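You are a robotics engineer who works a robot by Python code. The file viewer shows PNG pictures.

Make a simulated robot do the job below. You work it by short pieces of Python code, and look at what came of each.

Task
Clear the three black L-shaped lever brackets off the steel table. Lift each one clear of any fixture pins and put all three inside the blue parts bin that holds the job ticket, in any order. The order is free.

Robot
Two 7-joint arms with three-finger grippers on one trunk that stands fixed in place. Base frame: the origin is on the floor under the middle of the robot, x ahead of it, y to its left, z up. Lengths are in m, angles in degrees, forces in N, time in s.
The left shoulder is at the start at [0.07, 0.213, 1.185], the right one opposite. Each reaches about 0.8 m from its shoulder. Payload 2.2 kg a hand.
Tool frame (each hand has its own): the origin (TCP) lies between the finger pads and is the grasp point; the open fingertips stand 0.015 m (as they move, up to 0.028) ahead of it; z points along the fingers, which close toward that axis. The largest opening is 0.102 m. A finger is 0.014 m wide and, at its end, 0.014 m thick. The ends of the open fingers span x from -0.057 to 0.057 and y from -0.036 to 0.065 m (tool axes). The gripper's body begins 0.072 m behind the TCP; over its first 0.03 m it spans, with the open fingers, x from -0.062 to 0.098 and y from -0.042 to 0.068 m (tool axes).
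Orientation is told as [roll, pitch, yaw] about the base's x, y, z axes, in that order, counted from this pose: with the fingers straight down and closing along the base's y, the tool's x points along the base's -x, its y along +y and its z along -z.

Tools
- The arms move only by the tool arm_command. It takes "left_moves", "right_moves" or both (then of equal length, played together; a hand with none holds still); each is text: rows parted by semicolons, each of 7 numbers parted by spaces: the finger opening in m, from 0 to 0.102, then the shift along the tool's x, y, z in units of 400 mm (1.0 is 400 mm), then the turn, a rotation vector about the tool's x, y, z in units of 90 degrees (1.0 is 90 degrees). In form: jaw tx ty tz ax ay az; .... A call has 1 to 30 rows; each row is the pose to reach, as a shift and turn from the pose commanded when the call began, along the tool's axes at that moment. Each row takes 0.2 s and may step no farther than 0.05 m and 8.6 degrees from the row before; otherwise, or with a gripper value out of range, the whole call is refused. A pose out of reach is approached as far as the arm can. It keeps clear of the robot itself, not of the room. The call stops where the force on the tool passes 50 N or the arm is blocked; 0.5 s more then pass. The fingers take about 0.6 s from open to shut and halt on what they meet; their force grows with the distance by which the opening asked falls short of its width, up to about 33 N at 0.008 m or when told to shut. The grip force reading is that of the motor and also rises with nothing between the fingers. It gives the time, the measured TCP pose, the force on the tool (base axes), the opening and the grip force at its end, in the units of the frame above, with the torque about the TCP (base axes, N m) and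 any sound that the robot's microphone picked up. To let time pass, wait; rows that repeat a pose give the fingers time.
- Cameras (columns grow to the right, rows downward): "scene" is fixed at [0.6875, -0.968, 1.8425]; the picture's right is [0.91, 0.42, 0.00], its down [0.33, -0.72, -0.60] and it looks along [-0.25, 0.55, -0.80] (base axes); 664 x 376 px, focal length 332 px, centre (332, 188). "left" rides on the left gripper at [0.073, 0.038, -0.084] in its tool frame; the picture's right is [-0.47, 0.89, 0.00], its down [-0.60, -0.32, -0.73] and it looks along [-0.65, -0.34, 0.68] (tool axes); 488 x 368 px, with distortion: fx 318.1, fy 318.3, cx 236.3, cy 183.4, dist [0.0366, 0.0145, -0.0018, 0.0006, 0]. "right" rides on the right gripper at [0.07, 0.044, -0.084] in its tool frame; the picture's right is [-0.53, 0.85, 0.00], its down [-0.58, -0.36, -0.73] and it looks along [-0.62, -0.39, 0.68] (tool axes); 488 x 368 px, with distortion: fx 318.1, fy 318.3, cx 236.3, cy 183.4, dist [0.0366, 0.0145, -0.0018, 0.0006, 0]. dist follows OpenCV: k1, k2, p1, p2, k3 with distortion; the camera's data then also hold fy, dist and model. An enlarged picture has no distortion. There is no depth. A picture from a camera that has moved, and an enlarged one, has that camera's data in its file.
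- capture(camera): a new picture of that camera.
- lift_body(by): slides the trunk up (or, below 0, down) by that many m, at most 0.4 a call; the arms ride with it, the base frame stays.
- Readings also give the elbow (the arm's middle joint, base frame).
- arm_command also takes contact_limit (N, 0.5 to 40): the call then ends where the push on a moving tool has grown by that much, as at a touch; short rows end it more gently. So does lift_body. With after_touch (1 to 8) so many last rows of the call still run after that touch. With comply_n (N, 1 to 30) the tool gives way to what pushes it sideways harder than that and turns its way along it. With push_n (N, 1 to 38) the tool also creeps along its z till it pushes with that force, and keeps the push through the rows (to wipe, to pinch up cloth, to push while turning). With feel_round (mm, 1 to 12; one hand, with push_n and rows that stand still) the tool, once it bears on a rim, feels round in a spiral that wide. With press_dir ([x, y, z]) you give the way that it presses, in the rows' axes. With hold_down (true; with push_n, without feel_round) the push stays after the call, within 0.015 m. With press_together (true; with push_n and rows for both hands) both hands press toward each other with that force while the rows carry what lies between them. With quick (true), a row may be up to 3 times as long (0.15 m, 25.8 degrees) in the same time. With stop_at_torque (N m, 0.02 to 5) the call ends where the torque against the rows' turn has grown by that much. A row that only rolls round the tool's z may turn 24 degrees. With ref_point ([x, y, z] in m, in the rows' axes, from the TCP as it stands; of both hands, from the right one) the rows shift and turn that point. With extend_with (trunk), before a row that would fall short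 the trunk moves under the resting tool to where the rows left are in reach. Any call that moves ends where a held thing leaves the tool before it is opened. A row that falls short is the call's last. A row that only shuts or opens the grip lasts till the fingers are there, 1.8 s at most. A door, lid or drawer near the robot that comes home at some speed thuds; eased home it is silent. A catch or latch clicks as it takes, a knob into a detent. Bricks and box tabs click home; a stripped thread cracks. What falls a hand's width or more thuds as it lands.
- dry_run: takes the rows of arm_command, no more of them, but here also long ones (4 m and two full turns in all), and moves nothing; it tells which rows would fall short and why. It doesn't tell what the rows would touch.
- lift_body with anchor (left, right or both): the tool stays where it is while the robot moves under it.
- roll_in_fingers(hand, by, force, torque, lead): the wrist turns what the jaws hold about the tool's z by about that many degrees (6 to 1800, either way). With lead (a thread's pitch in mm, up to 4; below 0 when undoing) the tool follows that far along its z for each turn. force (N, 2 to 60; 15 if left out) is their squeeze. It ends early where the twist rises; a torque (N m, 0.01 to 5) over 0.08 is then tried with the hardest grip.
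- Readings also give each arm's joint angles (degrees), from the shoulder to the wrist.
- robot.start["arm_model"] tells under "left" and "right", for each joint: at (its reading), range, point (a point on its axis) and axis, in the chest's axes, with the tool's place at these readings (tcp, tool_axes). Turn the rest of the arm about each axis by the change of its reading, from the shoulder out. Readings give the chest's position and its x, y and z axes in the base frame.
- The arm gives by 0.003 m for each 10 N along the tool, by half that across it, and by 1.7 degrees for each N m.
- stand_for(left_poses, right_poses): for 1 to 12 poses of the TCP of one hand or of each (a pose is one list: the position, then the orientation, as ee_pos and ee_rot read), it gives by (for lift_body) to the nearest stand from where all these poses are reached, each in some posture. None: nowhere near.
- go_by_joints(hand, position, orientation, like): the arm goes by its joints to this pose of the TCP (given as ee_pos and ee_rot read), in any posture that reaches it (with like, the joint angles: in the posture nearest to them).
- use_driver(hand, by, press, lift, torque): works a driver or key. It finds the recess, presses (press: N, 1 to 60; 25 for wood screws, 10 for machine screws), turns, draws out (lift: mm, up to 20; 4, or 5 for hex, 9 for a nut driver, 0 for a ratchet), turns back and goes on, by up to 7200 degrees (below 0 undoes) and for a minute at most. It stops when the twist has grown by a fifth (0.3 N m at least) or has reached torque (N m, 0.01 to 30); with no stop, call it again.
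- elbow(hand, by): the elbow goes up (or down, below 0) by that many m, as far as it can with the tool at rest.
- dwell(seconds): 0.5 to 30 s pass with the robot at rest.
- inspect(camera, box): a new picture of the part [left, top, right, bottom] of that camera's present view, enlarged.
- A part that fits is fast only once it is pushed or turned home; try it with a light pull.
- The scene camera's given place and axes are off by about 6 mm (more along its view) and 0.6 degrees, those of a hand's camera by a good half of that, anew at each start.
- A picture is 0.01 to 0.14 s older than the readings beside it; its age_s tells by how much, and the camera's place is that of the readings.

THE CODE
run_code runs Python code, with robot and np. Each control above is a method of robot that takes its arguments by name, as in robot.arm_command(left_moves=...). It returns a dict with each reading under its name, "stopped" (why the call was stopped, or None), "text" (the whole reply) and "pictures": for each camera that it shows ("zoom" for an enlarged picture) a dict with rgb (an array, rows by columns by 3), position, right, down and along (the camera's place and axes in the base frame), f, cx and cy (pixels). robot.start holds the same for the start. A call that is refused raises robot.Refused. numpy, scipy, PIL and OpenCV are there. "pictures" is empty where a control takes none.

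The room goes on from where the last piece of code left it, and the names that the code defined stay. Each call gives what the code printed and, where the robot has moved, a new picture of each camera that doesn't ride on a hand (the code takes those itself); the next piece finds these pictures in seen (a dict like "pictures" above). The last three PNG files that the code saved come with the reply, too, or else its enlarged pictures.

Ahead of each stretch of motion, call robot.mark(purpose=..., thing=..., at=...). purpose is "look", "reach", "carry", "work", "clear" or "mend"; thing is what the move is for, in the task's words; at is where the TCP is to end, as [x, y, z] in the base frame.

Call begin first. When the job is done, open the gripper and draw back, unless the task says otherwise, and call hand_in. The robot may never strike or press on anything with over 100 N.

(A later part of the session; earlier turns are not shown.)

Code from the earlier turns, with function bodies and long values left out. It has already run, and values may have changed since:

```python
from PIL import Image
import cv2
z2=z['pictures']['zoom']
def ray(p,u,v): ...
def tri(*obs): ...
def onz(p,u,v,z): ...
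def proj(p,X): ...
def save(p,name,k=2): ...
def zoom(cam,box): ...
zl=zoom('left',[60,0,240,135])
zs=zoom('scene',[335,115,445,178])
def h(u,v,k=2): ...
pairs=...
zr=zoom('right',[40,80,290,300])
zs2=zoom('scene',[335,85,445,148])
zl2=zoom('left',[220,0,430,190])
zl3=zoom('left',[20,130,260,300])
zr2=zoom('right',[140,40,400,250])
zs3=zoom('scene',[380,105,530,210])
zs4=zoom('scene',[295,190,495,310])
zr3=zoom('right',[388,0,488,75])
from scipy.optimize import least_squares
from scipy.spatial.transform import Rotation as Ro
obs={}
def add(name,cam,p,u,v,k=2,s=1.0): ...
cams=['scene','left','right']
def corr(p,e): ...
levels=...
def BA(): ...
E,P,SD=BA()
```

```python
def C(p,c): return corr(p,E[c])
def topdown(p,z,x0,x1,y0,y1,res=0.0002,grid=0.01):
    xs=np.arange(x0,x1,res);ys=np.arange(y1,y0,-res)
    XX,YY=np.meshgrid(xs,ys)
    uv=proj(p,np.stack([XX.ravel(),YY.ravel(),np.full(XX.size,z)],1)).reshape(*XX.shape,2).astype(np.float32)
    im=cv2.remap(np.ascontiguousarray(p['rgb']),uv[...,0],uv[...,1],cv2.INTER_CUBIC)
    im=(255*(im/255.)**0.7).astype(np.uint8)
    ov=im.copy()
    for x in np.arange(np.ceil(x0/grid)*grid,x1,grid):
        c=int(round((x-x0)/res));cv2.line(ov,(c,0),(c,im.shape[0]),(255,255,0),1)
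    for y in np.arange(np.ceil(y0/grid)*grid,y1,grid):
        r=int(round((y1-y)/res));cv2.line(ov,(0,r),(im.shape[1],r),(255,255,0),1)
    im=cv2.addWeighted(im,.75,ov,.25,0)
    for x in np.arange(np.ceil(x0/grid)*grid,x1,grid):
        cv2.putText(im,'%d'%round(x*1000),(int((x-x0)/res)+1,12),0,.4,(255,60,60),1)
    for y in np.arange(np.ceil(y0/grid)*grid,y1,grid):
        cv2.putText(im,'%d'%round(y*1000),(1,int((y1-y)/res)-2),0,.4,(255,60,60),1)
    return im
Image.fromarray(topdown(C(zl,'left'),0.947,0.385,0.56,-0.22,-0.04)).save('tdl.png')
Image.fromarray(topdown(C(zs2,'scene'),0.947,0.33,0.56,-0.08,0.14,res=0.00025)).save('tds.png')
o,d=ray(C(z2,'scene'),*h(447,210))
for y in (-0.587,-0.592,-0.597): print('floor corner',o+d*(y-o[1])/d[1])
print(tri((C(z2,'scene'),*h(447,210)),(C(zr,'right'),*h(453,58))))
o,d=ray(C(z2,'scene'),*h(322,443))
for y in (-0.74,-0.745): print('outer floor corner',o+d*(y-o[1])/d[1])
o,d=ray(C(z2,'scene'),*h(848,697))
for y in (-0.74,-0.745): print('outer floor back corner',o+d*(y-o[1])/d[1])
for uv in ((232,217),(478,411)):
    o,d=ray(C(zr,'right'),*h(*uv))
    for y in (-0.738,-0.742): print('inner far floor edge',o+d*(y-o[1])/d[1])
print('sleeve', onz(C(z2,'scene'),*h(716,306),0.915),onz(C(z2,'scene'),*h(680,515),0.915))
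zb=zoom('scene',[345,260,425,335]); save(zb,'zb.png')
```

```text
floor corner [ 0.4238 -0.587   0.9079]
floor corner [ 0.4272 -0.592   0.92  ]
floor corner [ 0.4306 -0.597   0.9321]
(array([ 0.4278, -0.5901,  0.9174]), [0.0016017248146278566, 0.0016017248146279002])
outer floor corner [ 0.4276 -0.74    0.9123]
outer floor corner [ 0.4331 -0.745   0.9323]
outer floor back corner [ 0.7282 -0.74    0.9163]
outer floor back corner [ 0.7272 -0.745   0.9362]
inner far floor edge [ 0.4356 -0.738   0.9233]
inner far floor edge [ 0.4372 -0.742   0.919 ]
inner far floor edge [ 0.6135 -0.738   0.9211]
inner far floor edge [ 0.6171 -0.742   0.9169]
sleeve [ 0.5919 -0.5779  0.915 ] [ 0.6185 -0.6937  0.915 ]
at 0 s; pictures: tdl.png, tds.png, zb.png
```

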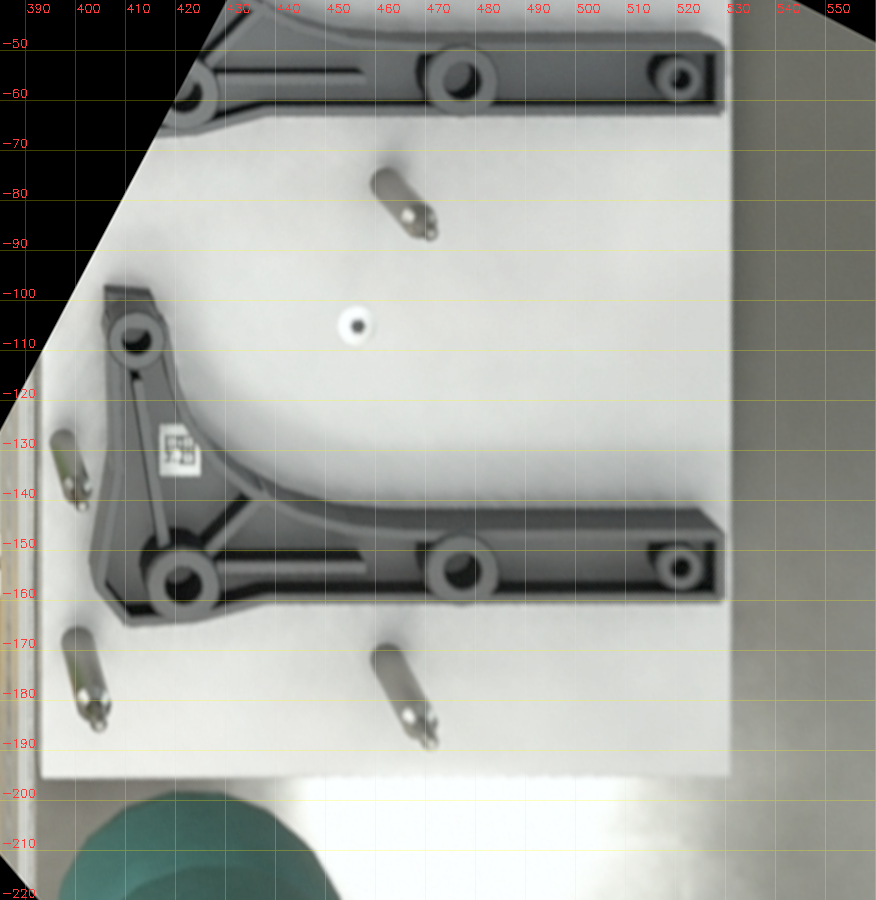

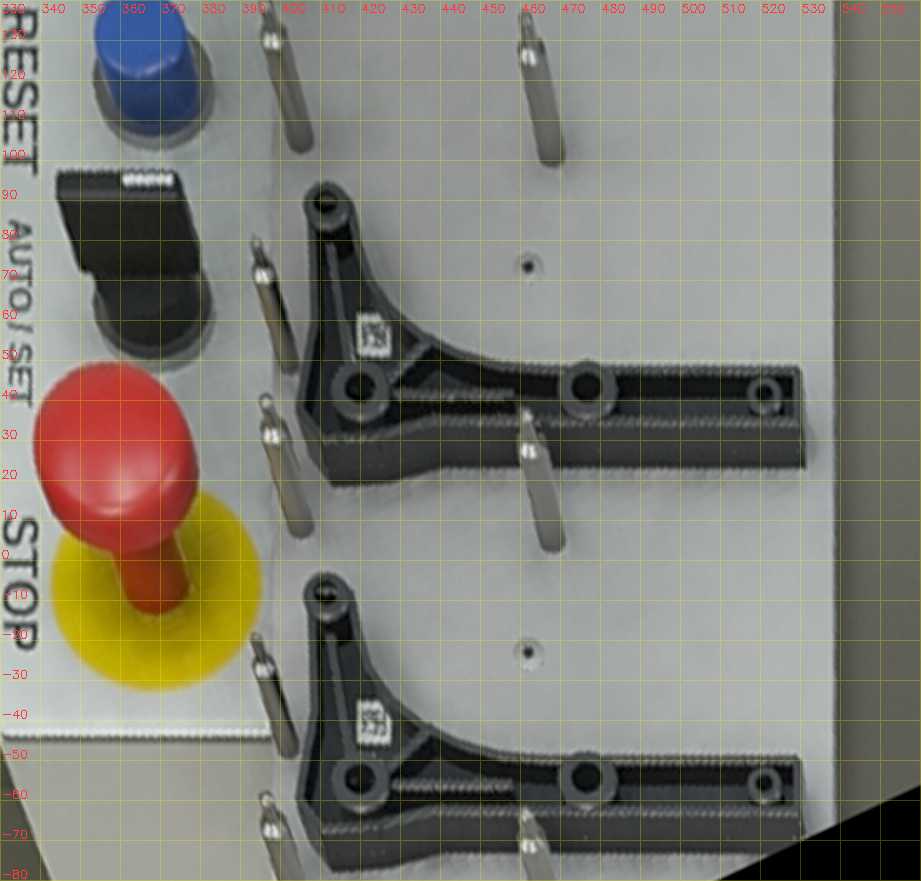

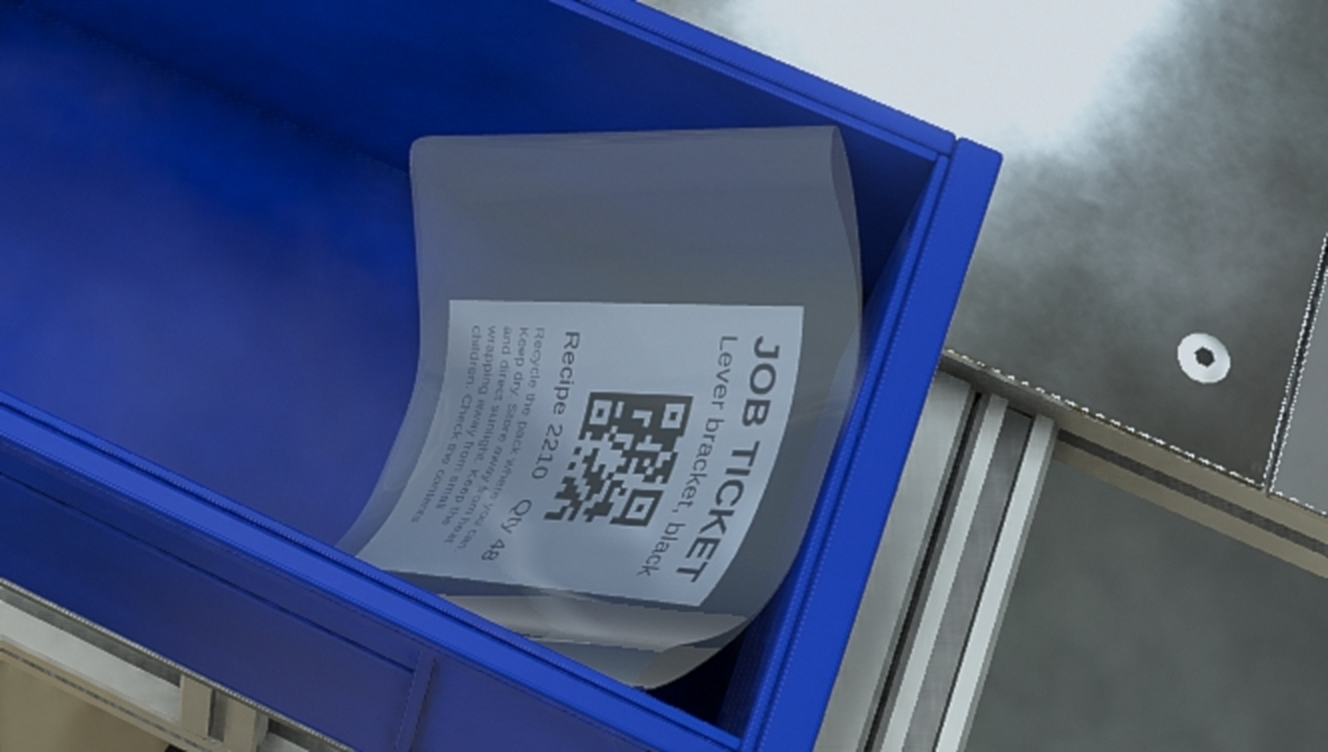

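```python
zg=zoom('scene',[250,45,360,150]); save(zg,'zg.png')
zg2=zoom('scene',[345,0,440,68]); save(zg2,'zg2.png')
for pose in ([0.48,-0.16,0.955,0,0,0],[0.48,0.04,0.955,0,0,0],[0.49,-0.675,0.945,0,0,0],[0.49,-0.675,0.945,0,-10,0],[0.49,-0.675,0.945,0,-15,0],[0.49,-0.675,0.945,0,-20,0],[0.46,-0.65,0.945,0,0,0],[0.44,-0.65,0.945,0,0,0]):
    r=robot.stand_for(right_poses=[pose]);print(pose,r['text'])
```

```text
[0.48, -0.16, 0.955, 0, 0, 0] by: 0.0
[0.48, 0.04, 0.955, 0, 0, 0] by: 0.0
[0.49, -0.675, 0.945, 0, 0, 0] by: None
[0.49, -0.675, 0.945, 0, -10, 0] by: None
[0.49, -0.675, 0.945, 0, -15, 0] by: None
[0.49, -0.675, 0.945, 0, -20, 0] by: None
[0.46, -0.65, 0.945, 0, 0, 0] by: None
[0.44, -0.65, 0.945, 0, 0, 0] by: None
at 0 s; pictures: scene, zg.png, zg2.png
```

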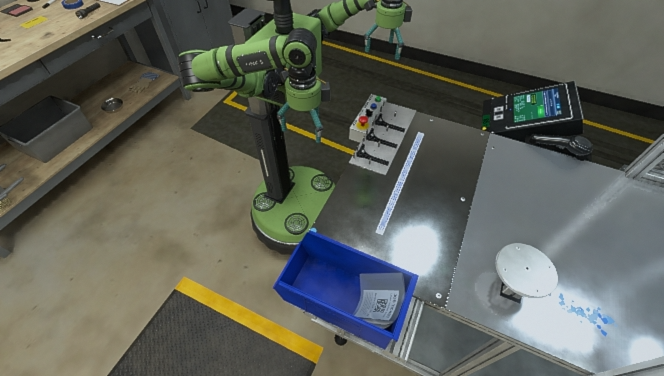

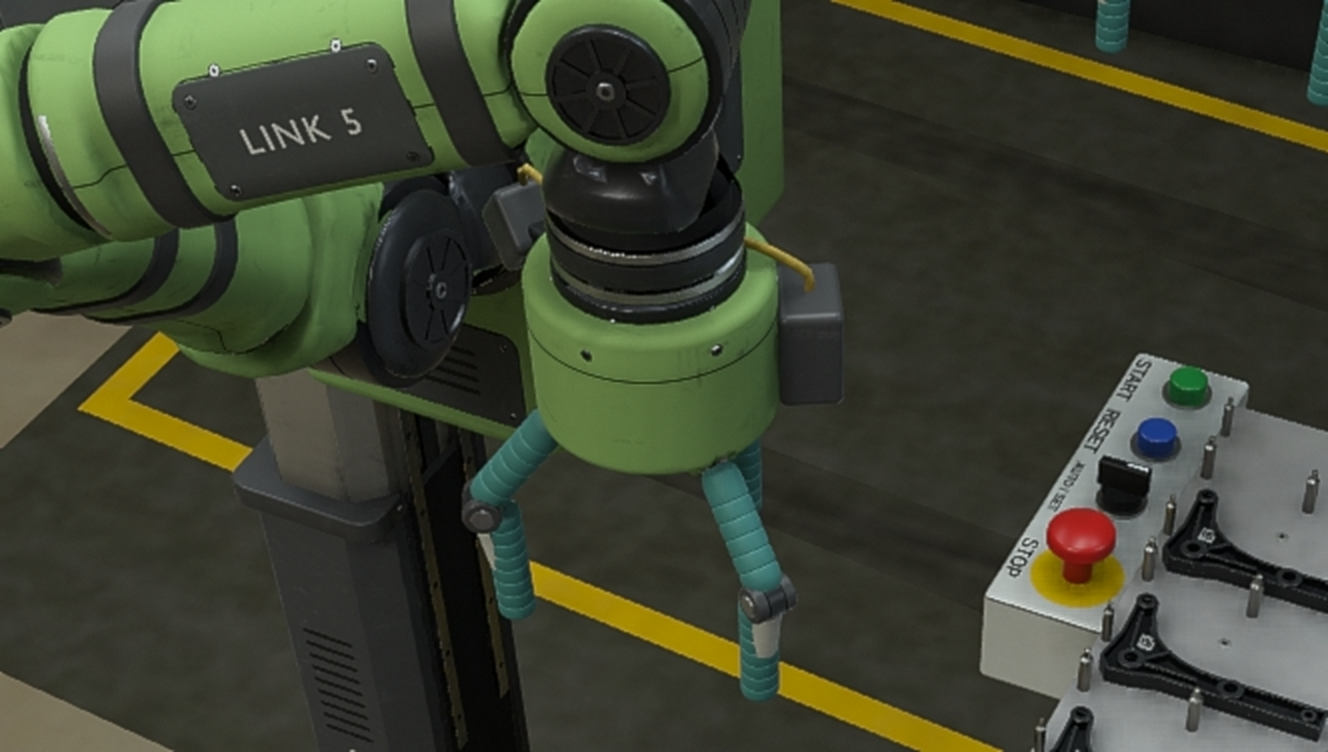

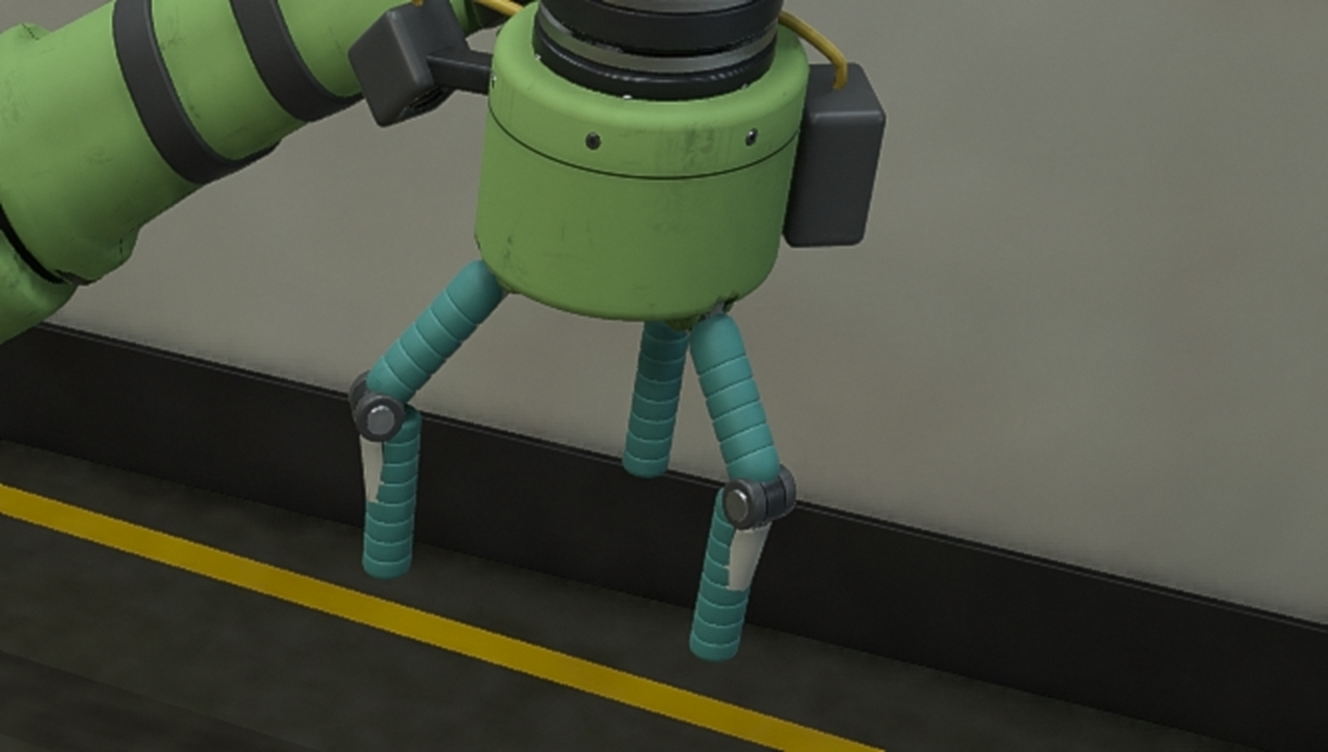

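```python
R_0=np.diag([-1.,1,-1])
def Rm(rpy): return Ro.from_euler('xyz',rpy,degrees=True).as_matrix()@R_0
def rpy(R): return Ro.from_matrix(R@R_0.T).as_euler('xyz',degrees=True)
M=robot.start['arm_model']['right']
def fk(q,chest=np.array([0,0,1.1835]),M=M):
    pts=np.array(M['point']);ax=np.array(M['axis']);ax=ax/np.linalg.norm(ax,axis=1)[:,None]
    R=np.eye(3);t=np.zeros(3);out=[]
    for i in range(7):
        out.append(R@pts[i]+t+chest)
        Ri=Ro.from_rotvec(ax[i]*np.radians(q[i]-M['at'][i])).as_matrix()
        t=t+R@(pts[i]-Ri@pts[i]);R=R@Ri
    return R@np.array(M['tcp'])+t+chest,R@np.array(M['tool_axes']).T,np.array(out)
for e in (2,5,10,15,20,25,30,40):
    q=list(M['at']);q[3]=e;p,R,J=fk(q);print(e,np.linalg.norm(J[5]-J[1]))
def rows_from(p0,R0_,poses):
    out=[]
    for jaw,p,R in poses:
        t=R0_.T@(np.array(p)-p0)/0.4;a=np.degrees(Ro.from_matrix(R0_.T@R).as_rotvec())/90
        out.append('%.4f '%jaw+' '.join('%.5f'%v for v in np.r_[t,a]))
    return '; '.join(out)
cur_p=np.array(robot.start['right_ee_pos']);cur_R=Rm(robot.start['right_ee_rot'])
for pose in ([0.49,-0.675,0.945,0,0,0],[0.49,-0.675,0.945,0,-20,0],[0.46,-0.65,0.945,0,0,0],[0.44,-0.65,0.945,0,0,0],[0.49,-0.675,0.945,0,-28,0]):
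    R=Rm(pose[3:]);W=np.array(pose[:3])-0.2135*R[:,2]
    r=robot.dry_run(right_moves=rows_from(cur_p,cur_R,[(0.05,pose[:3],R)]));print(pose,np.linalg.norm(W-[0.07,-0.2133,1.1835]),r['text'])
```

```text
2 0.5809078186021431
5 0.5819493528817912
10 0.582800095700562
15 0.5825431773147476
20 0.5811790890784746
25 0.5787104398665665
30 0.5751419513674348
40 0.5647348525224415
[0.49, -0.675, 0.945, 0, 0, 0] 0.6246534159035713 right hand would fall short: row 1 (row 1: joint 1 at its end (1 is at the shoulder); short by 0.07 m and 0.0 degrees; no clear posture reaches the last pose from here; it does with the tool turned by [-21.0, -21.0, 0.0] degrees about the base axes; with extend_with the robot looks for a place from which the rows are in reach)
[0.49, -0.675, 0.945, 0, -20, 0] 0.5787881053040466 right hand would fall short: row 1 (row 1: joint 1, 5 at its end (1 is at the shoulder); short by 0.013 m and 0.0 degrees; another posture of the arm reaches the last pose; with extend_with the robot looks for a place from which the rows are in reach)
[0.46, -0.65, 0.945, 0, 0, 0] 0.5860306220667996 right hand would fall short: row 1 (row 1: joint 1 at its end (1 is at the shoulder); short by 0.022 m and 0.0 degrees; no clear posture reaches the last pose from here; it does with the tool turned by [-11.0, -11.0, 0.0] degrees about the base axes; with extend_with the robot looks for a place from which the rows are in reach)
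[0.44, -0.65, 0.945, 0, 0, 0] 0.5729152555134136 right hand would fall short: row 1 (row 1: joint 1 at its end (1 is at the shoulder); short by 0.007 m and 0.0 degrees; another posture of the arm reaches the last pose; with extend_with the robot looks for a place from which the rows are in reach)
[0.49, -0.675, 0.945, 0, -28, 0] 0.5638416608827532 every row is in reach
at 0 s; pictures: scene
```

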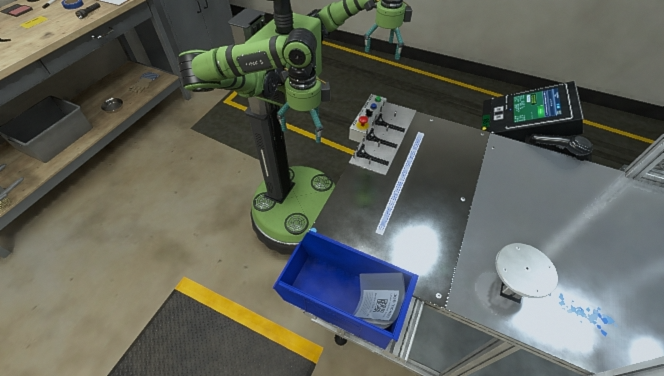

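```python
from scipy.optimize import minimize
# bracket outline (A, base frame), relative to the planned TCP
outl=np.array([(530,-160.5),(530,-146.3),(462,-146.3),(450,-144.5),(438,-139),(427,-130),(420,-117),(418,-105),(414,-101),(408,-101),(406,-105),(406,-135),(403,-152),(404,-158),(410,-165),(424,-164.5),(437,-160.5)])/1000
G=np.array([0.4645,-0.1581,0.965])
def dens(P_,s=0.006):
    o=[]
    for a,b in zip(P_,np.roll(P_,-1,0)):
        n=max(1,int(np.linalg.norm(b-a)/s));o+=[a+(b-a)*i/n for i in range(n)]
    return np.array(o)
od=dens(outl)
brk=np.vstack([np.c_[od,np.full(len(od),z)] for z in (0.9357,0.948)])-G
com=np.array([0.452,-0.148,0.9357])-G
def spheres():
    S=[]
    for z in np.arange(-0.076,-0.137,-0.012):
        for a in np.arange(0,360,15): S.append((0.038*np.cos(np.radians(a)),0.038*np.sin(np.radians(a)),z,0.005))
        for y in (-0.014,0,0.014): S.append((-0.058,y,z,0.005))
    for z in (-0.145,-0.16,-0.18): S.append((0,0,z,0.037))
    S.append((0,0,-0.2135,0.058))
    S.append((0.078,0.049,-0.093,0.022));S.append((0.05,0.031,-0.10,0.01))
    for a in (90,210,330):
        for z in (0.021,0.0,-0.025,-0.05): S.append((0.033*np.cos(np.radians(a)),0.033*np.sin(np.radians(a)),z,0.008))
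    return np.array(S)
SP=spheres()
BIN=dict(yn=-0.593,yf=-0.740,zf=0.92,zt=1.061,xl=0.403,zl=0.984,xb=0.430)
def seg_d(p,a,b):
    a=np.array(a);b=np.array(b);t=np.clip((p-a)@(b-a)/((b-a)@(b-a)),0,1);return np.linalg.norm(p-a-t[:,None]*(b-a),axis=1)
def bin_d(X):
    B=BIN;xz=X[:,[0,2]]
    poly=np.array([(B['xb'],B['zf']),(0.74,B['zf']),(0.74,B['zt']),(0.43,B['zt']),(B['xl'],B['zl'])])
    ins=np.ones(len(X),bool);dd=[]
    for a,b in zip(poly,np.roll(poly,-1,0)):
        ins&=((b[0]-a[0])*(xz[:,1]-a[1])-(b[1]-a[1])*(xz[:,0]-a[0]))>=0;dd.append(seg_d(xz,a,b))
    d2=np.where(ins,0,np.min(dd,0))
    def slab(lo,hi): return np.maximum(lo-X[:,1],X[:,1]-hi)
    def comb(d2,s): return np.where(d2>0,np.hypot(d2,np.maximum(s,0)),s)
    dn=comb(d2,slab(B['yn'],B['yn']+0.013));df=comb(d2,slab(B['yf']-0.013,B['yf']))
    fr=np.minimum(seg_d(xz,(B['xb'],B['zf']),(B['xl']+.004,B['zl'])),seg_d(xz,(B['xl'],B['zl']),(B['xl']+.008,B['zl'])))
    dfr=np.hypot(fr,np.maximum(slab(B['yf'],B['yn']),0))
    return np.stack([dn,df,dfr],1)
SH=np.array([0.07,-0.2133,1.1835])
def place_pose(v,gy=0,zf=None):
    x,y,yaw,lx,ly=v
    D=Ro.from_rotvec(np.radians([lx,ly,0])).as_matrix()@Ro.from_euler('z',yaw,degrees=True).as_matrix()
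    b=brk@D.T;z=(BIN['zf'] if zf is None else zf)-b[:,2].min();p=np.array([x,y,z]);R=D@Rm([0,0,gy])
    return p,R,b+p,(D@com+p)
def evalp(v,gy=0):
    p,R,b,c=place_pose(v,gy)
    S=SP[:,:3]@R.T+p
    dg=(bin_d(S)-SP[:,3:]).min(0)
    low=(S[:,2]<BIN['zt'])&(S[:,0]>0.42)
    dg[0]=min(dg[0],(BIN['yn']-S[low,1]-SP[low,3]).min());dg[1]=min(dg[1],(S[low,1]-BIN['yf']-SP[low,3]).min())
    db=np.array([BIN['yn']-b[:,1].max(),b[:,1].min()-BIN['yf'],b[:,0].min()-BIN['xb'],0.605-b[:,0].max()])
    return dict(p=p,reach=np.linalg.norm(p-0.2135*R[:,2]-SH),dg=dg,db=db,drop=c[2]-BIN['zf'],b=b[:len(od),:2])
sc=np.array([.01,.01,10,3,3])
def cons1(v,gy):
    e=evalp(v,gy);return np.r_[0.560-e['reach'],e['dg']-0.012,e['db']-0.010]*100
for gy in (0,120,-120):
  for yaw in (-150,-120,-90,-60,-30,0,30,45,60,90):
    best=None
    for y0 in (-0.66,-0.69):
        o=minimize(lambda u:evalp(u*sc,gy)['drop']*100+0.02*np.hypot(*(u*sc)[3:]),np.array([0.49,y0,yaw,-8,-15])/sc,method='SLSQP',bounds=[(44,58),(-73,-61),(yaw/10-.01,yaw/10+.01),(-12,5),(-14,5)],constraints={'type':'ineq','fun':lambda u:cons1(u*sc,gy)},options=dict(maxiter=40))
        if cons1(o.x*sc,gy).min()>-0.05 and (best is None or o.fun<best.fun): best=o
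    if best is None: print(gy,yaw,None);continue
    e=evalp(best.x*sc,gy);print(gy,yaw,np.round(best.x*sc,3),round(e['drop'],4),e['dg'],e['db'])
```

```text
0 -150 [   0.494   -0.679 -149.9    -15.175  -12.142] 0.008 [0.012  0.02   0.0284] [0.0575 0.01   0.01   0.0298]
0 -120 [   0.47    -0.664 -120.1      0.912  -20.21 ] 0.0182 [0.012 0.012 0.012] [0.0188 0.0133 0.0134 0.0519]
0 -90 None
0 -60 None
0 -30 None
0 0 [  0.492  -0.659   0.1    -1.707 -20.589] 0.0175 [0.012  0.04   0.0249] [0.01   0.0726 0.01   0.0418]
0 30 [  0.509  -0.67   29.9   -12.696 -16.098] 0.021 [0.012  0.0286 0.029 ] [0.0378 0.0295 0.01   0.0312]
0 45 [  0.51   -0.68   44.9   -12.033 -20.247] 0.0226 [0.012  0.0159 0.0282] [0.036  0.01   0.01   0.0387]
0 60 [  0.503  -0.675  59.9    -5.063 -25.389] 0.0256 [0.012  0.0185 0.0264] [0.0205 0.01   0.01   0.0565]
0 90 None
120 -150 [   0.477   -0.674 -149.9      5.455  -34.371] 0.0441 [0.012 0.012 0.013] [0.0466 0.0259 0.01   0.0466]
120 -120 [   0.474   -0.659 -119.9     -5.6    -10.649] 0.0032 [0.012  0.0459 0.012 ] [0.0149 0.0159 0.0121 0.0495]
120 -90 None
120 -60 None
120 -30 [  0.478  -0.689 -30.1   -11.627 -25.939] 0.0234 [0.012  0.012  0.0177] [0.0237 0.0139 0.01   0.0587]
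120 0 [  0.474  -0.697  -0.1    -9.614 -42.   ] 0.0371 [0.0321 0.012  0.0169] [0.0532 0.0285 0.01   0.062 ]
120 30 [  0.51   -0.684  30.1   -17.404 -15.333] 0.0215 [0.012  0.012  0.0412] [0.0527 0.014  0.01   0.0308]
120 45 [  0.513  -0.679  45.1   -16.967 -15.298] 0.0174 [0.012  0.0165 0.0405] [0.0367 0.01   0.01   0.0363]
120 60 [  0.51   -0.672  60.1   -12.803 -16.727] 0.015 [0.012  0.0237 0.0346] [0.0204 0.01   0.01   0.0514]
120 90 [  0.492  -0.665  89.9    -9.028 -13.69 ] 0.0125 [0.0117 0.0362 0.0297] [0.0095 0.01   0.0099 0.1   ]
-120 -150 None
-120 -120 None
-120 -90 None
-120 -60 None
-120 -30 [  0.486  -0.676 -30.1    -9.788 -14.648] 0.0147 [0.0227 0.0243 0.0255] [0.01   0.0255 0.01   0.0519]
-120 0 [  0.491  -0.662  -0.1    -1.427 -21.758] 0.0181 [0.012  0.0176 0.0332] [0.0124 0.0703 0.01   0.0425]
-120 30 [  0.499  -0.647  29.9     6.657 -30.123] 0.0291 [0.012  0.0184 0.0424] [0.01   0.0629 0.01   0.042 ]
-120 45 None
-120 60 None
-120 90 None
at 0 s; pictures: none, as the robot has not moved
```

```python
def best_lean(x,y,yaw,gy=0,clr=0.014):
    def c(u):
        e=evalp([x,y,yaw,*u],gy);return np.r_[0.560-e['reach'],e['dg']-clr]*100
    o=minimize(lambda u:np.hypot(*u)/10,[-10,-22],method='SLSQP',constraints={'type':'ineq','fun':c})
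    e=evalp([x,y,yaw,*o.x],gy);print((x,y,yaw),o.success,np.round(o.x,1),'p',e['p'],'drop %.3f reach %.3f'%(e['drop'],e['reach']),e['dg'],e['db']);return o.x
for yaw in (-15,0,15):
    for x,y in ((0.495,-0.71),(0.497,-0.70),(0.50,-0.68),(0.515,-0.685),(0.515,-0.67),(0.535,-0.66)): best_lean(x,y,yaw)
def smooth(n): 
    t=np.arange(1,n+1)/n;return t*t*(3-2*t)
Lp=np.array(robot.start['left_ee_pos']);LR=Rm(robot.start['left_ee_rot'])
n=12
lp=[(0.1,Lp+(np.array([0.35,0.25,1.25])-Lp)*s,LR) for s in smooth(n)]
tgt=np.array([0.4645,-0.159,1.04])
rp=[(0.1+(0.046-0.1)*s,cur_p+(tgt-cur_p)*s,Rm([0,0,0])) for s in smooth(n)]
print(robot.dry_run(left_moves=rows_from(Lp,LR,lp),right_moves=rows_from(cur_p,cur_R,rp))['text'])
```

```text
(0.495, -0.71, -15) False [ -8.2 -26.4] p [ 0.495  -0.71    0.9746] drop 0.023 reach 0.573 [ 0.0201 -0.0032  0.014 ] [0.0516 0.0089 0.0207 0.0378]
(0.497, -0.7, -15) False [ -7.2 -27.4] p [ 0.497 -0.7    0.975] drop 0.023 reach 0.567 [0.0117 0.0065 0.014 ] [0.041  0.0192 0.0234 0.0358]
(0.5, -0.68, -15) False [ -0.3 -33.5] p [ 0.5    -0.68    0.9768] drop 0.027 reach 0.561 [0.0042 0.0173 0.0139] [0.0174 0.0407 0.0307 0.0335]
(0.515, -0.685, -15) False [ -5.1 -29.6] p [ 0.515  -0.685   0.9758] drop 0.025 reach 0.567 [-0.0038  0.0186  0.0139] [0.0248 0.0347 0.043  0.018 ]
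(0.515, -0.67, -15) False [ -0.9 -32.7] p [ 0.515  -0.67    0.9764] drop 0.026 reach 0.561 [-0.0131  0.0281  0.0139] [0.0076 0.0506 0.0451 0.0184]
(0.535, -0.66, -15) False [  2.5 -38. ] p [ 0.535  -0.66    0.9784] drop 0.030 reach 0.566 [-0.0195  0.0327  0.0138] [-0.0045  0.0606  0.0692 -0.0004]
(0.495, -0.71, 0) False [-10.4 -22.7] p [ 0.495  -0.71    0.9784] drop 0.025 reach 0.573 [0.0392 0.001  0.0204] [0.0656 0.0161 0.015  0.0379]
(0.497, -0.7, 0) False [-10.4 -25.9] p [ 0.497  -0.7     0.9806] drop 0.028 reach 0.560 [0.0304 0.0109 0.0171] [0.0559 0.0259 0.0193 0.0359]
(0.5, -0.68, 0) True [ -7.8 -22.6] p [ 0.5    -0.68    0.9762] drop 0.023 reach 0.560 [0.014  0.0274 0.0199] [0.034  0.0478 0.0199 0.033 ]
(0.515, -0.685, 0) False [ -8.4 -26.9] p [ 0.515  -0.685   0.9797] drop 0.027 reach 0.563 [0.0125 0.023  0.0136] [0.0396 0.0422 0.038  0.018 ]
(0.515, -0.67, 0) False [ -4.  -28.1] p [ 0.515  -0.67    0.9768] drop 0.024 reach 0.561 [0.0038 0.0322 0.0128] [0.022  0.0603 0.0388 0.0182]
(0.535, -0.66, 0) False [ -3.8 -29.3] p [ 0.535  -0.66    0.9775] drop 0.025 reach 0.564 [-0.0085  0.0419  0.013 ] [ 0.012   0.0703  0.0598 -0.0016]
(0.495, -0.71, 15) False [ -6.7 -27.2] p [ 0.495  -0.71    0.9821] drop 0.029 reach 0.575 [ 0.0632 -0.0042  0.0243] [0.0789 0.0047 0.0113 0.0394]
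(0.497, -0.7, 15) False [ -6.7 -27.4] p [ 0.497  -0.7     0.9822] drop 0.029 reach 0.568 [0.0532 0.0058 0.0231] [0.0689 0.0147 0.0134 0.0374]
(0.5, -0.68, 15) True [-15.  -13.9] p [ 0.5    -0.68    0.9743] drop 0.022 reach 0.560 [0.0181 0.0233 0.0285] [0.0527 0.0308 0.007  0.0356]
(0.515, -0.685, 15) True [-17.8 -16.9] p [ 0.515  -0.685   0.9787] drop 0.026 reach 0.560 [0.0185 0.0174 0.024 ] [0.0599 0.0241 0.0242 0.0198]
(0.515, -0.67, 15) True [-12.3 -18.1] p [ 0.515  -0.67    0.9771] drop 0.024 reach 0.560 [0.014  0.034  0.0245] [0.0415 0.0419 0.0247 0.0197]
(0.535, -0.66, 15) False [ -5.1 -28.6] p [ 0.535  -0.66    0.9823] drop 0.029 reach 0.562 [0.012  0.0436 0.0133] [ 0.0279  0.0557  0.0522 -0.0004]
every row is in reach
at 0 s; pictures: scene
```

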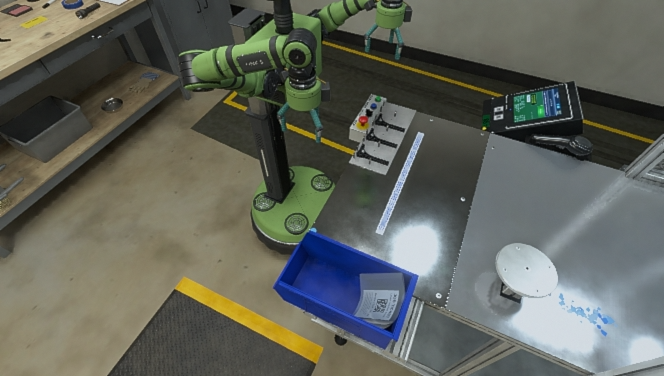

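```python
state={'r':robot.start}
def show(r):
    state['r']=r
    print('stopped:',r['stopped'],'| t',r['clock'])
    for k in ('right_ee_pos','right_ee_rot','right_contact_force','right_moment','right_grip_width','right_grasp_force','right_joint angles','right_elbow','chest position'): print(' ',k,r.get(k))
    for l in r['text'].split('\n'):
        if 'sound' in l.lower() or 'heard' in l.lower(): print(l)
def now():
    r=state['r'];return np.array(r['right_ee_pos']),Rm(r['right_ee_rot'])
tgt=np.array([0.4645,-0.1581,1.02])
n=13
lp=[(0.1,Lp+(np.array([0.35,0.25,1.25])-Lp)*s,LR) for s in smooth(n)]
rp=[(0.1+(0.046-0.1)*min(1,(i+1)/9),cur_p+(tgt-cur_p)*s,Rm([0,0,0])) for i,s in enumerate(smooth(n))]
robot.mark(purpose='reach',thing='first black L-shaped lever bracket',at=[0.4645,-0.1581,0.965])
r=robot.arm_command(left_moves=rows_from(Lp,LR,lp),right_moves=rows_from(cur_p,cur_R,rp));show(r);print(r['text'])
R1=robot.capture(camera='right')['pictures']['right'];save(R1,'R1.png')
R1z=zoom('right',[110,0,370,196]);save(R1z,'R1z.png')
L1=robot.capture(camera='left')['pictures']['left'];save(L1,'L1.png')
```

```text
stopped: None | t 3.1
  right_ee_pos [0.464, -0.1584, 1.02]
  right_ee_rot [-0.2, 0.2, -0.2]
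  right_contact_force [-0.2, -0.4, 0.3]
  right_moment [0.0, 0.02, 0.04]
  right_grip_width 0.0444
  right_grasp_force 0.1
  right_joint angles [-54.0, 146.7, 51.2, 104.1, 116.5, -68.5, 55.4]
  right_elbow [0.2947, -0.3604, 1.3246]
  chest position [-0.001, 0.0001, 1.1836]
clock: 3.1
left_ee_pos: [0.3486, 0.2497, 1.2501]
left_ee_rot: [0.0, -0.1, -0.1]
left_contact_force: [-1.0, -0.4, 0.6]
left_moment: [-0.04, 0.02, 0.03]
left_grip_width: 0.1001
left_grasp_force: 0.0
left_joint angles: [142.7, 55.2, -100.0, 105.8, 129.4, -113.2, 56.3]
left_elbow: [0.1931, 0.4443, 1.3377]
right_ee_pos: [0.464, -0.1584, 1.02]
right_ee_rot: [-0.2, 0.2, -0.2]
right_contact_force: [-0.2, -0.4, 0.3]
right_moment: [0.0, 0.02, 0.04]
right_grip_width: 0.0444
right_grasp_force: 0.1
right_joint angles: [-54.0, 146.7, 51.2, 104.1, 116.5, -68.5, 55.4]
right_elbow: [0.2947, -0.3604, 1.3246]
left joints allow a turn about the tool's z of: [230.0, -130.0]
right joints allow a turn about the tool's z of: [110.0, -230.0]
trunk travel left (down, up): [-0.722, 0.218]
chest position: [-0.001, 0.0001, 1.1836]
chest axes: [[1.0, 0.0, 0.0002], [0.0, 1.0, -0.0003], [-0.0002, 0.0003, 1.0]]
at 3 s; pictures: scene, R1.png, R1z.png, L1.png
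```

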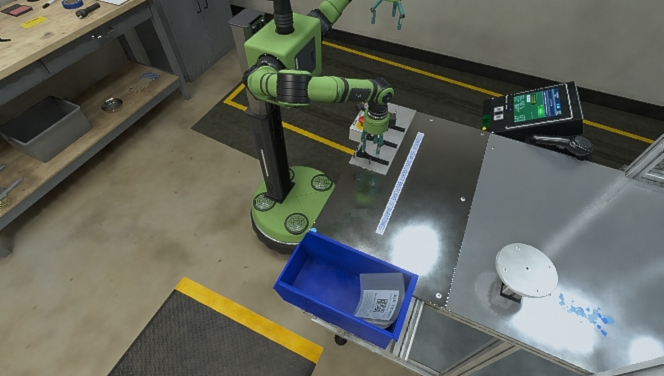

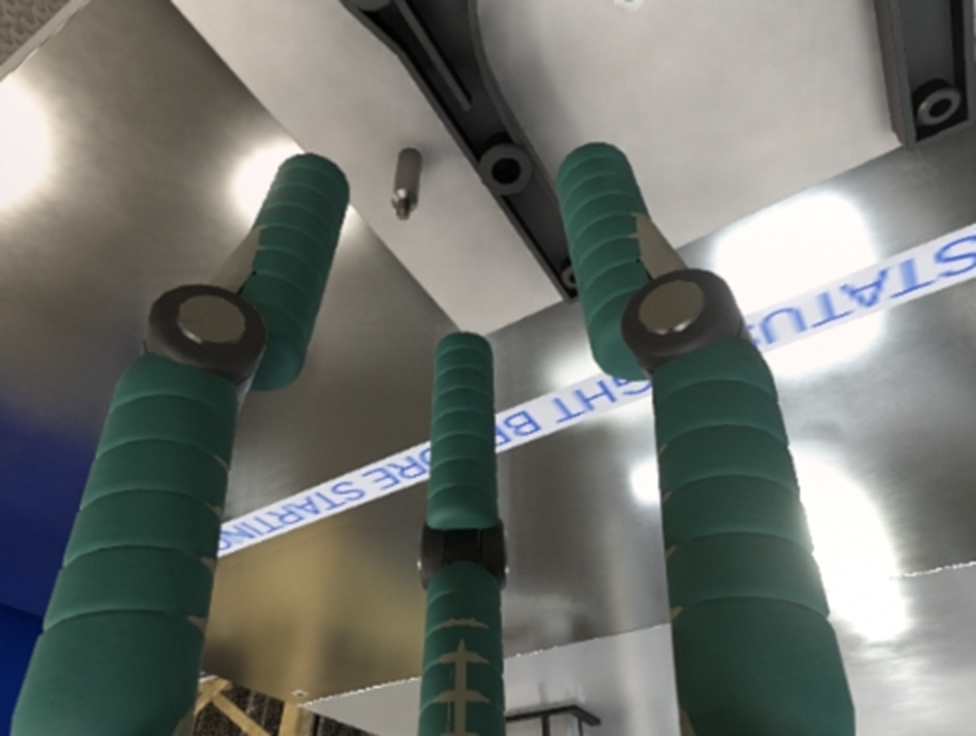

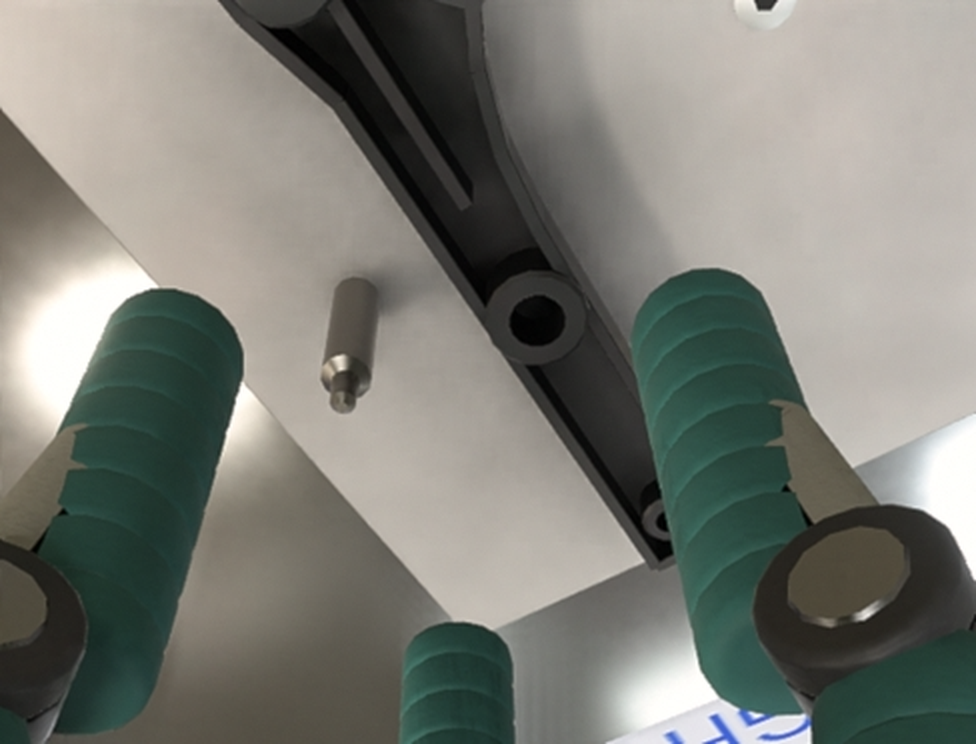

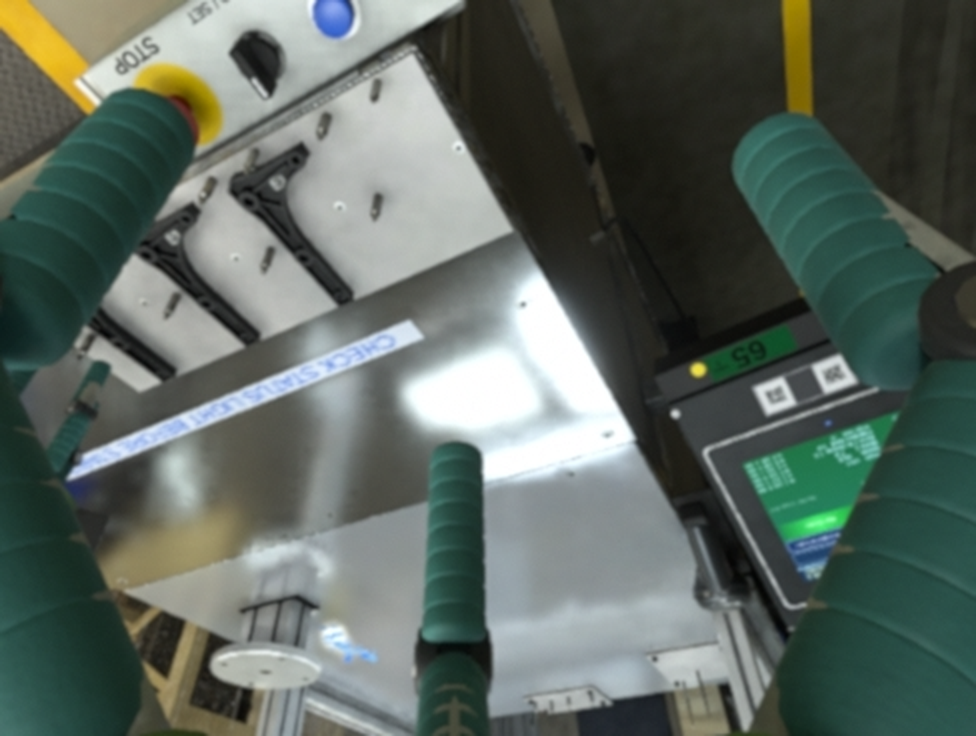

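```python
for n in ('A mid','pinA3 tip','A end','screw1'): print(n,proj(C(R1z,'right'),P[n])*2+.5)
print(proj(C(R1,'right'),P['B end'])*2+.5,proj(C(R1,'right'),P['t4'])*2+.5)
add('A mid','right',R1z,536,318,s=2);add('pinA3 tip','right',R1z,342,404,s=4);add('B end','right',R1,939,103,s=1.5);add('t4','right',R1,300,693,s=1.5);add('screw1','right',R1z,765,-2,s=4)
E,P,SD=BA()
for c in cams: print(c,E[c][:3],np.degrees(E[c][3:]))
for n in P: print(n,P[n],SD[n])
zf=zoom('scene',[345,125,405,175]);q=C(zf,'scene')
im=np.array(Image.fromarray(zf['rgb']).resize((1328,752),Image.LANCZOS))
p,R=now()
for a in (90,210,330):
    X=p+R@np.array([0.0292*np.cos(np.radians(a)),0.0292*np.sin(np.radians(a)),0.028]);u,v=proj(q,X)[0]*2+.5
    cv2.circle(im,(int(u),int(v)),2,(255,0,0),-1)
    for b in range(0,360,30):
        u,v=proj(q,X+R@np.array([0.007*np.cos(np.radians(b)),0.007*np.sin(np.radians(b)),0]))[0]*2+.5;cv2.circle(im,(int(u),int(v)),1,(255,255,0),-1)
Image.fromarray(im).save('zf.png')
q=C(R1z,'right');im=np.array(Image.fromarray(R1z['rgb']).resize((976,744),Image.LANCZOS))
for a in (90,210,330):
    X=p+R@np.array([0.0292*np.cos(np.radians(a)),0.0292*np.sin(np.radians(a)),0.028])
    for b in range(0,360,15):
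        Y=X+R@np.array([0.007*np.cos(np.radians(b)),0.007*np.sin(np.radians(b)),0])
        u,v=proj(q,Y)[0]*2+.5;cv2.circle(im,(int(u),int(v)),1,(255,255,0),-1)
        Y[2]=P['A mid'][2];u,v=proj(q,Y)[0]*2+.5;cv2.circle(im,(int(u),int(v)),1,(255,0,0),-1)
Image.fromarray(im).save('R1o.png')
```

```text
A mid [[538.3337 316.6025]]
pinA3 tip [[344.7203 402.3462]]
A end [[670.6615 517.0779]]
screw1 [[766.0883  -5.2996]]
[[939.7426 104.8726]] [[302.4276 691.2169]]
cost 13.855399498766637 70
scene [-0.0054  0.0007 -0.0008] [ 0.5108 -0.194  -0.4067]
left [-0.0009 -0.0002 -0.0001] [0.1992 0.027  0.0468]
right [0.0024 0.0006 0.0013] [0.0131 0.165  0.0785]
A corner [ 0.4203 -0.1552  0.9501] [0.0018 0.0015 0.002 ]
A short [ 0.4115 -0.1073  0.9488] [0.0018 0.0015 0.002 ]
A mid [ 0.4763 -0.1533  0.9489] [0.0018 0.0015 0.002 ]
A end [ 0.5204 -0.1534  0.9477] [0.0018 0.0015 0.002 ]
B mid [ 0.4762 -0.0558  0.9489] [0.0018 0.0015 0.002 ]
B end [ 0.5203 -0.0557  0.9474] [0.0018 0.0015 0.002 ]
B corner [ 0.421  -0.0584  0.9511] [0.0018 0.0015 0.002 ]
screw1 [ 0.4591 -0.1094  0.9368] [0.0018 0.0015 0.002 ]
screw2 [ 0.4592 -0.0122  0.9368] [0.0018 0.0015 0.002 ]
plate c1 [ 0.3946 -0.2018  0.9363] [0.0018 0.0015 0.002 ]
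plate c2 [ 0.5357 -0.2019  0.9364] [0.0018 0.0015 0.002 ]
pinA3 tip [ 0.4653 -0.178   0.9646] [0.0018 0.0015 0.002 ]
pinB3 tip [ 0.4653 -0.0808  0.9652] [0.0018 0.0015 0.0021]
pinA1 tip [ 0.4018 -0.1744  0.9654] [0.0018 0.0016 0.0021]
pinA2 tip [ 0.399  -0.1334  0.9625] [0.0018 0.0015 0.0021]
C mid [0.4766 0.0413 0.9489] [0.0018 0.0015 0.002 ]
C end [0.5203 0.0413 0.9475] [0.0018 0.0015 0.002 ]
lab1 [0.5793 0.0684 0.9322] [0.0019 0.0016 0.002 ]
lab2 [0.6031 0.069  0.9321] [0.0019 0.0016 0.002 ]
lab3 [ 0.5848 -0.4357  0.9325] [0.0019 0.0017 0.002 ]
lab4 [ 0.6088 -0.4352  0.9324] [0.0019 0.0017 0.002 ]
t1 [0.6082 0.1626 0.933 ] [0.002  0.0017 0.0021]
t2 [0.8633 0.1064 0.9326] [0.0023 0.0018 0.0022]
t3 [ 0.8075 -0.1874  0.933 ] [0.0021 0.0017 0.0021]
t4 [ 0.8146 -0.5501  0.933 ] [0.0022 0.002  0.0021]
t5 [ 0.6183 -0.5521  0.9331] [0.002  0.0019 0.0021]
dot [ 0.4053 -0.514   0.9323] [0.0019 0.0017 0.0021]
bin lip near [ 0.4034 -0.5865  0.9825] [0.0022 0.0023 0.0029]
bin lip far [ 0.403  -0.7402  0.9847] [0.0023 0.0026 0.0028]
bin back near [ 0.7379 -0.5807  1.0612] [0.0025 0.0023 0.0028]
bin back far [ 0.7373 -0.7476  1.0615] [0.0025 0.0025 0.0029]
bin top near [ 0.4294 -0.5883  1.0566] [0.0022 0.0022 0.0026]
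bin top far [ 0.4363 -0.7461  1.0608] [0.0025 0.0028 0.0029]
at 3 s; pictures: zf.png, R1o.png
```

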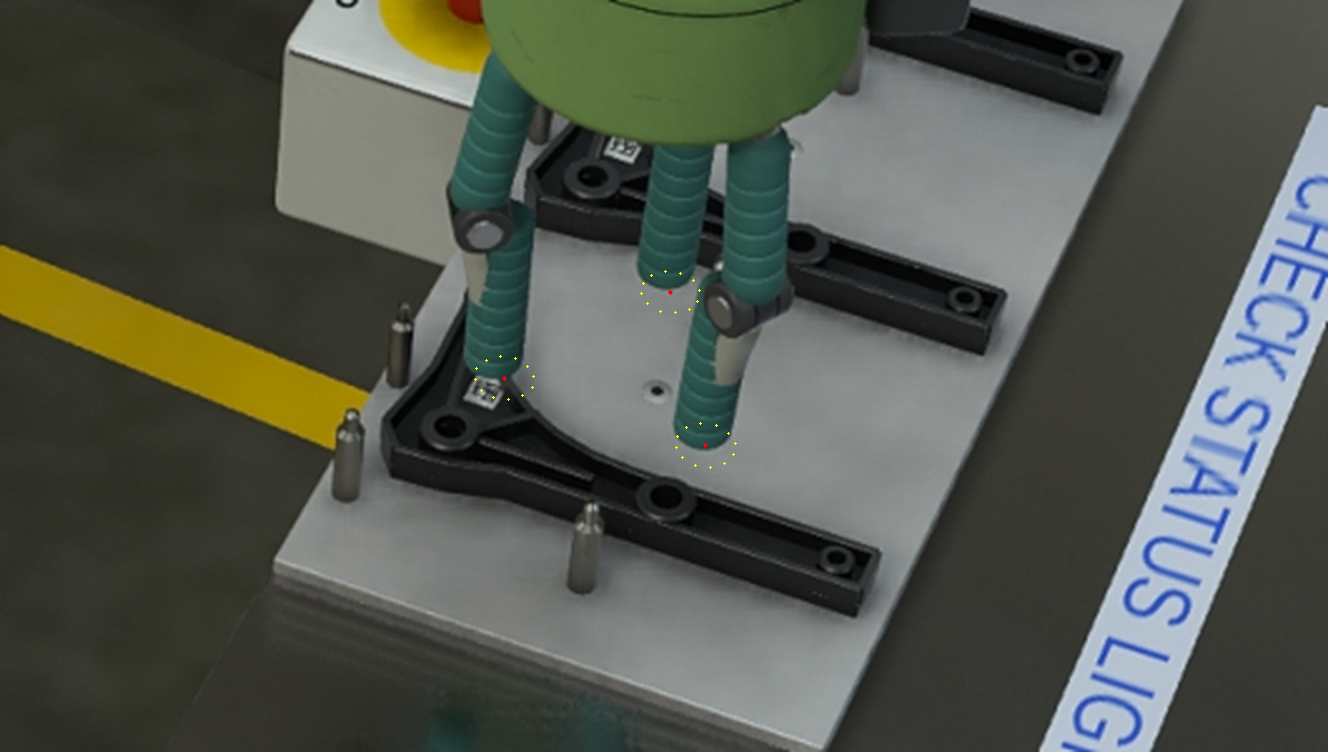

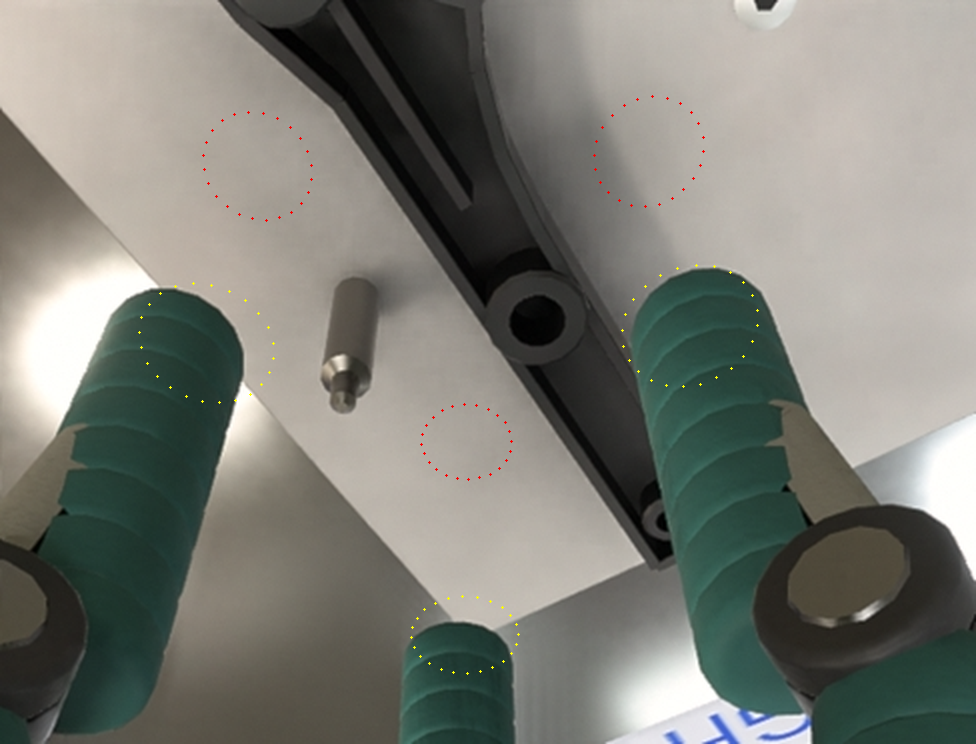

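```python
T=[]
for a,b in (((493,349),(175,357)),((666,260),(698,335)),((702,419),(457,677))):
    X,e=tri((C(zf,'scene'),*h(*a)),(C(R1z,'right'),*h(*b)));print(X,X-p,e);T.append(X)
print(np.mean(T,0)-p)
```

```text
[ 0.4349 -0.1725  0.9998] [-0.0291 -0.0141 -0.0202] [7.84622192123062e-05, 7.846221921231166e-05]
[ 0.461  -0.1276  0.9995] [-0.003   0.0308 -0.0205] [0.0004318983658413927, 0.0004318983658413421]
[ 0.4875 -0.1735  1.0005] [ 0.0235 -0.0151 -0.0195] [0.0001650980650686716, 0.00016509806506836237]
[-0.0029  0.0006 -0.0201]
at 3 s; pictures: none, as the robot has not moved
```

```python
cmd={'p':tgt.copy(),'R':Rm([0,0,0])}
def base():
    p,R=now()
    if np.linalg.norm(p-cmd['p'])<0.002 and np.degrees(Ro.from_matrix(R.T@cmd['R']).magnitude())<0.8: return cmd['p'],cmd['R']
    return p,R
def go(poses,**k):
    p,R=base();r=robot.arm_command(right_moves=rows_from(p,R,poses),**k);show(r)
    cmd['p'],cmd['R']=(np.array(poses[-1][1]),poses[-1][2]) if not r['stopped'] else now()
    return r
def dry(poses):
    p,R=base();return robot.dry_run(right_moves=rows_from(p,R,poses))['text']
RV=Rm([0,0,0])
gA=np.array([0.4664,-0.1584,0.9645])
p,R=base()
r=go([(0.046,p+(gA-p)*s,RV) for s in smooth(5)])
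if r['stopped'] is None and np.linalg.norm(r['right_contact_force'])<3:
    r=go([(0.0,gA,RV)])
zf=zoom('scene',[345,125,405,175]);save(zf,'zf.png')
R2=robot.capture(camera='right')['pictures']['right'];save(R2,'R2.png')
```

```text
stopped: None | t 4.6
  right_ee_pos [0.4665, -0.1583, 0.9659]
  right_ee_rot [-0.2, 0.1, -0.1]
  right_contact_force [0.3, -0.8, 0.5]
  right_moment [-0.03, 0.02, 0.0]
  right_grip_width 0.0444
  right_grasp_force 0.0
  right_joint angles [-60.8, 147.2, 49.5, 104.6, 110.1, -62.9, 58.2]
  right_elbow [0.3106, -0.3598, 1.2978]
  chest position [-0.0007, -0.0002, 1.1836]
stopped: None | t 5.1
  right_ee_pos [0.4664, -0.1585, 0.966]
  right_ee_rot [-0.1, 0.1, -0.1]
  right_contact_force [-0.1, 0.6, -0.4]
  right_moment [0.0, 0.01, -0.01]
  right_grip_width 0.0192
  right_grasp_force 33.2
  right_joint angles [-60.8, 147.2, 49.5, 104.6, 110.1, -62.9, 58.1]
  right_elbow [0.3106, -0.3598, 1.2978]
  chest position [-0.0008, -0.0003, 1.1836]
at 5 s; pictures: scene, zf.png, R2.png
```

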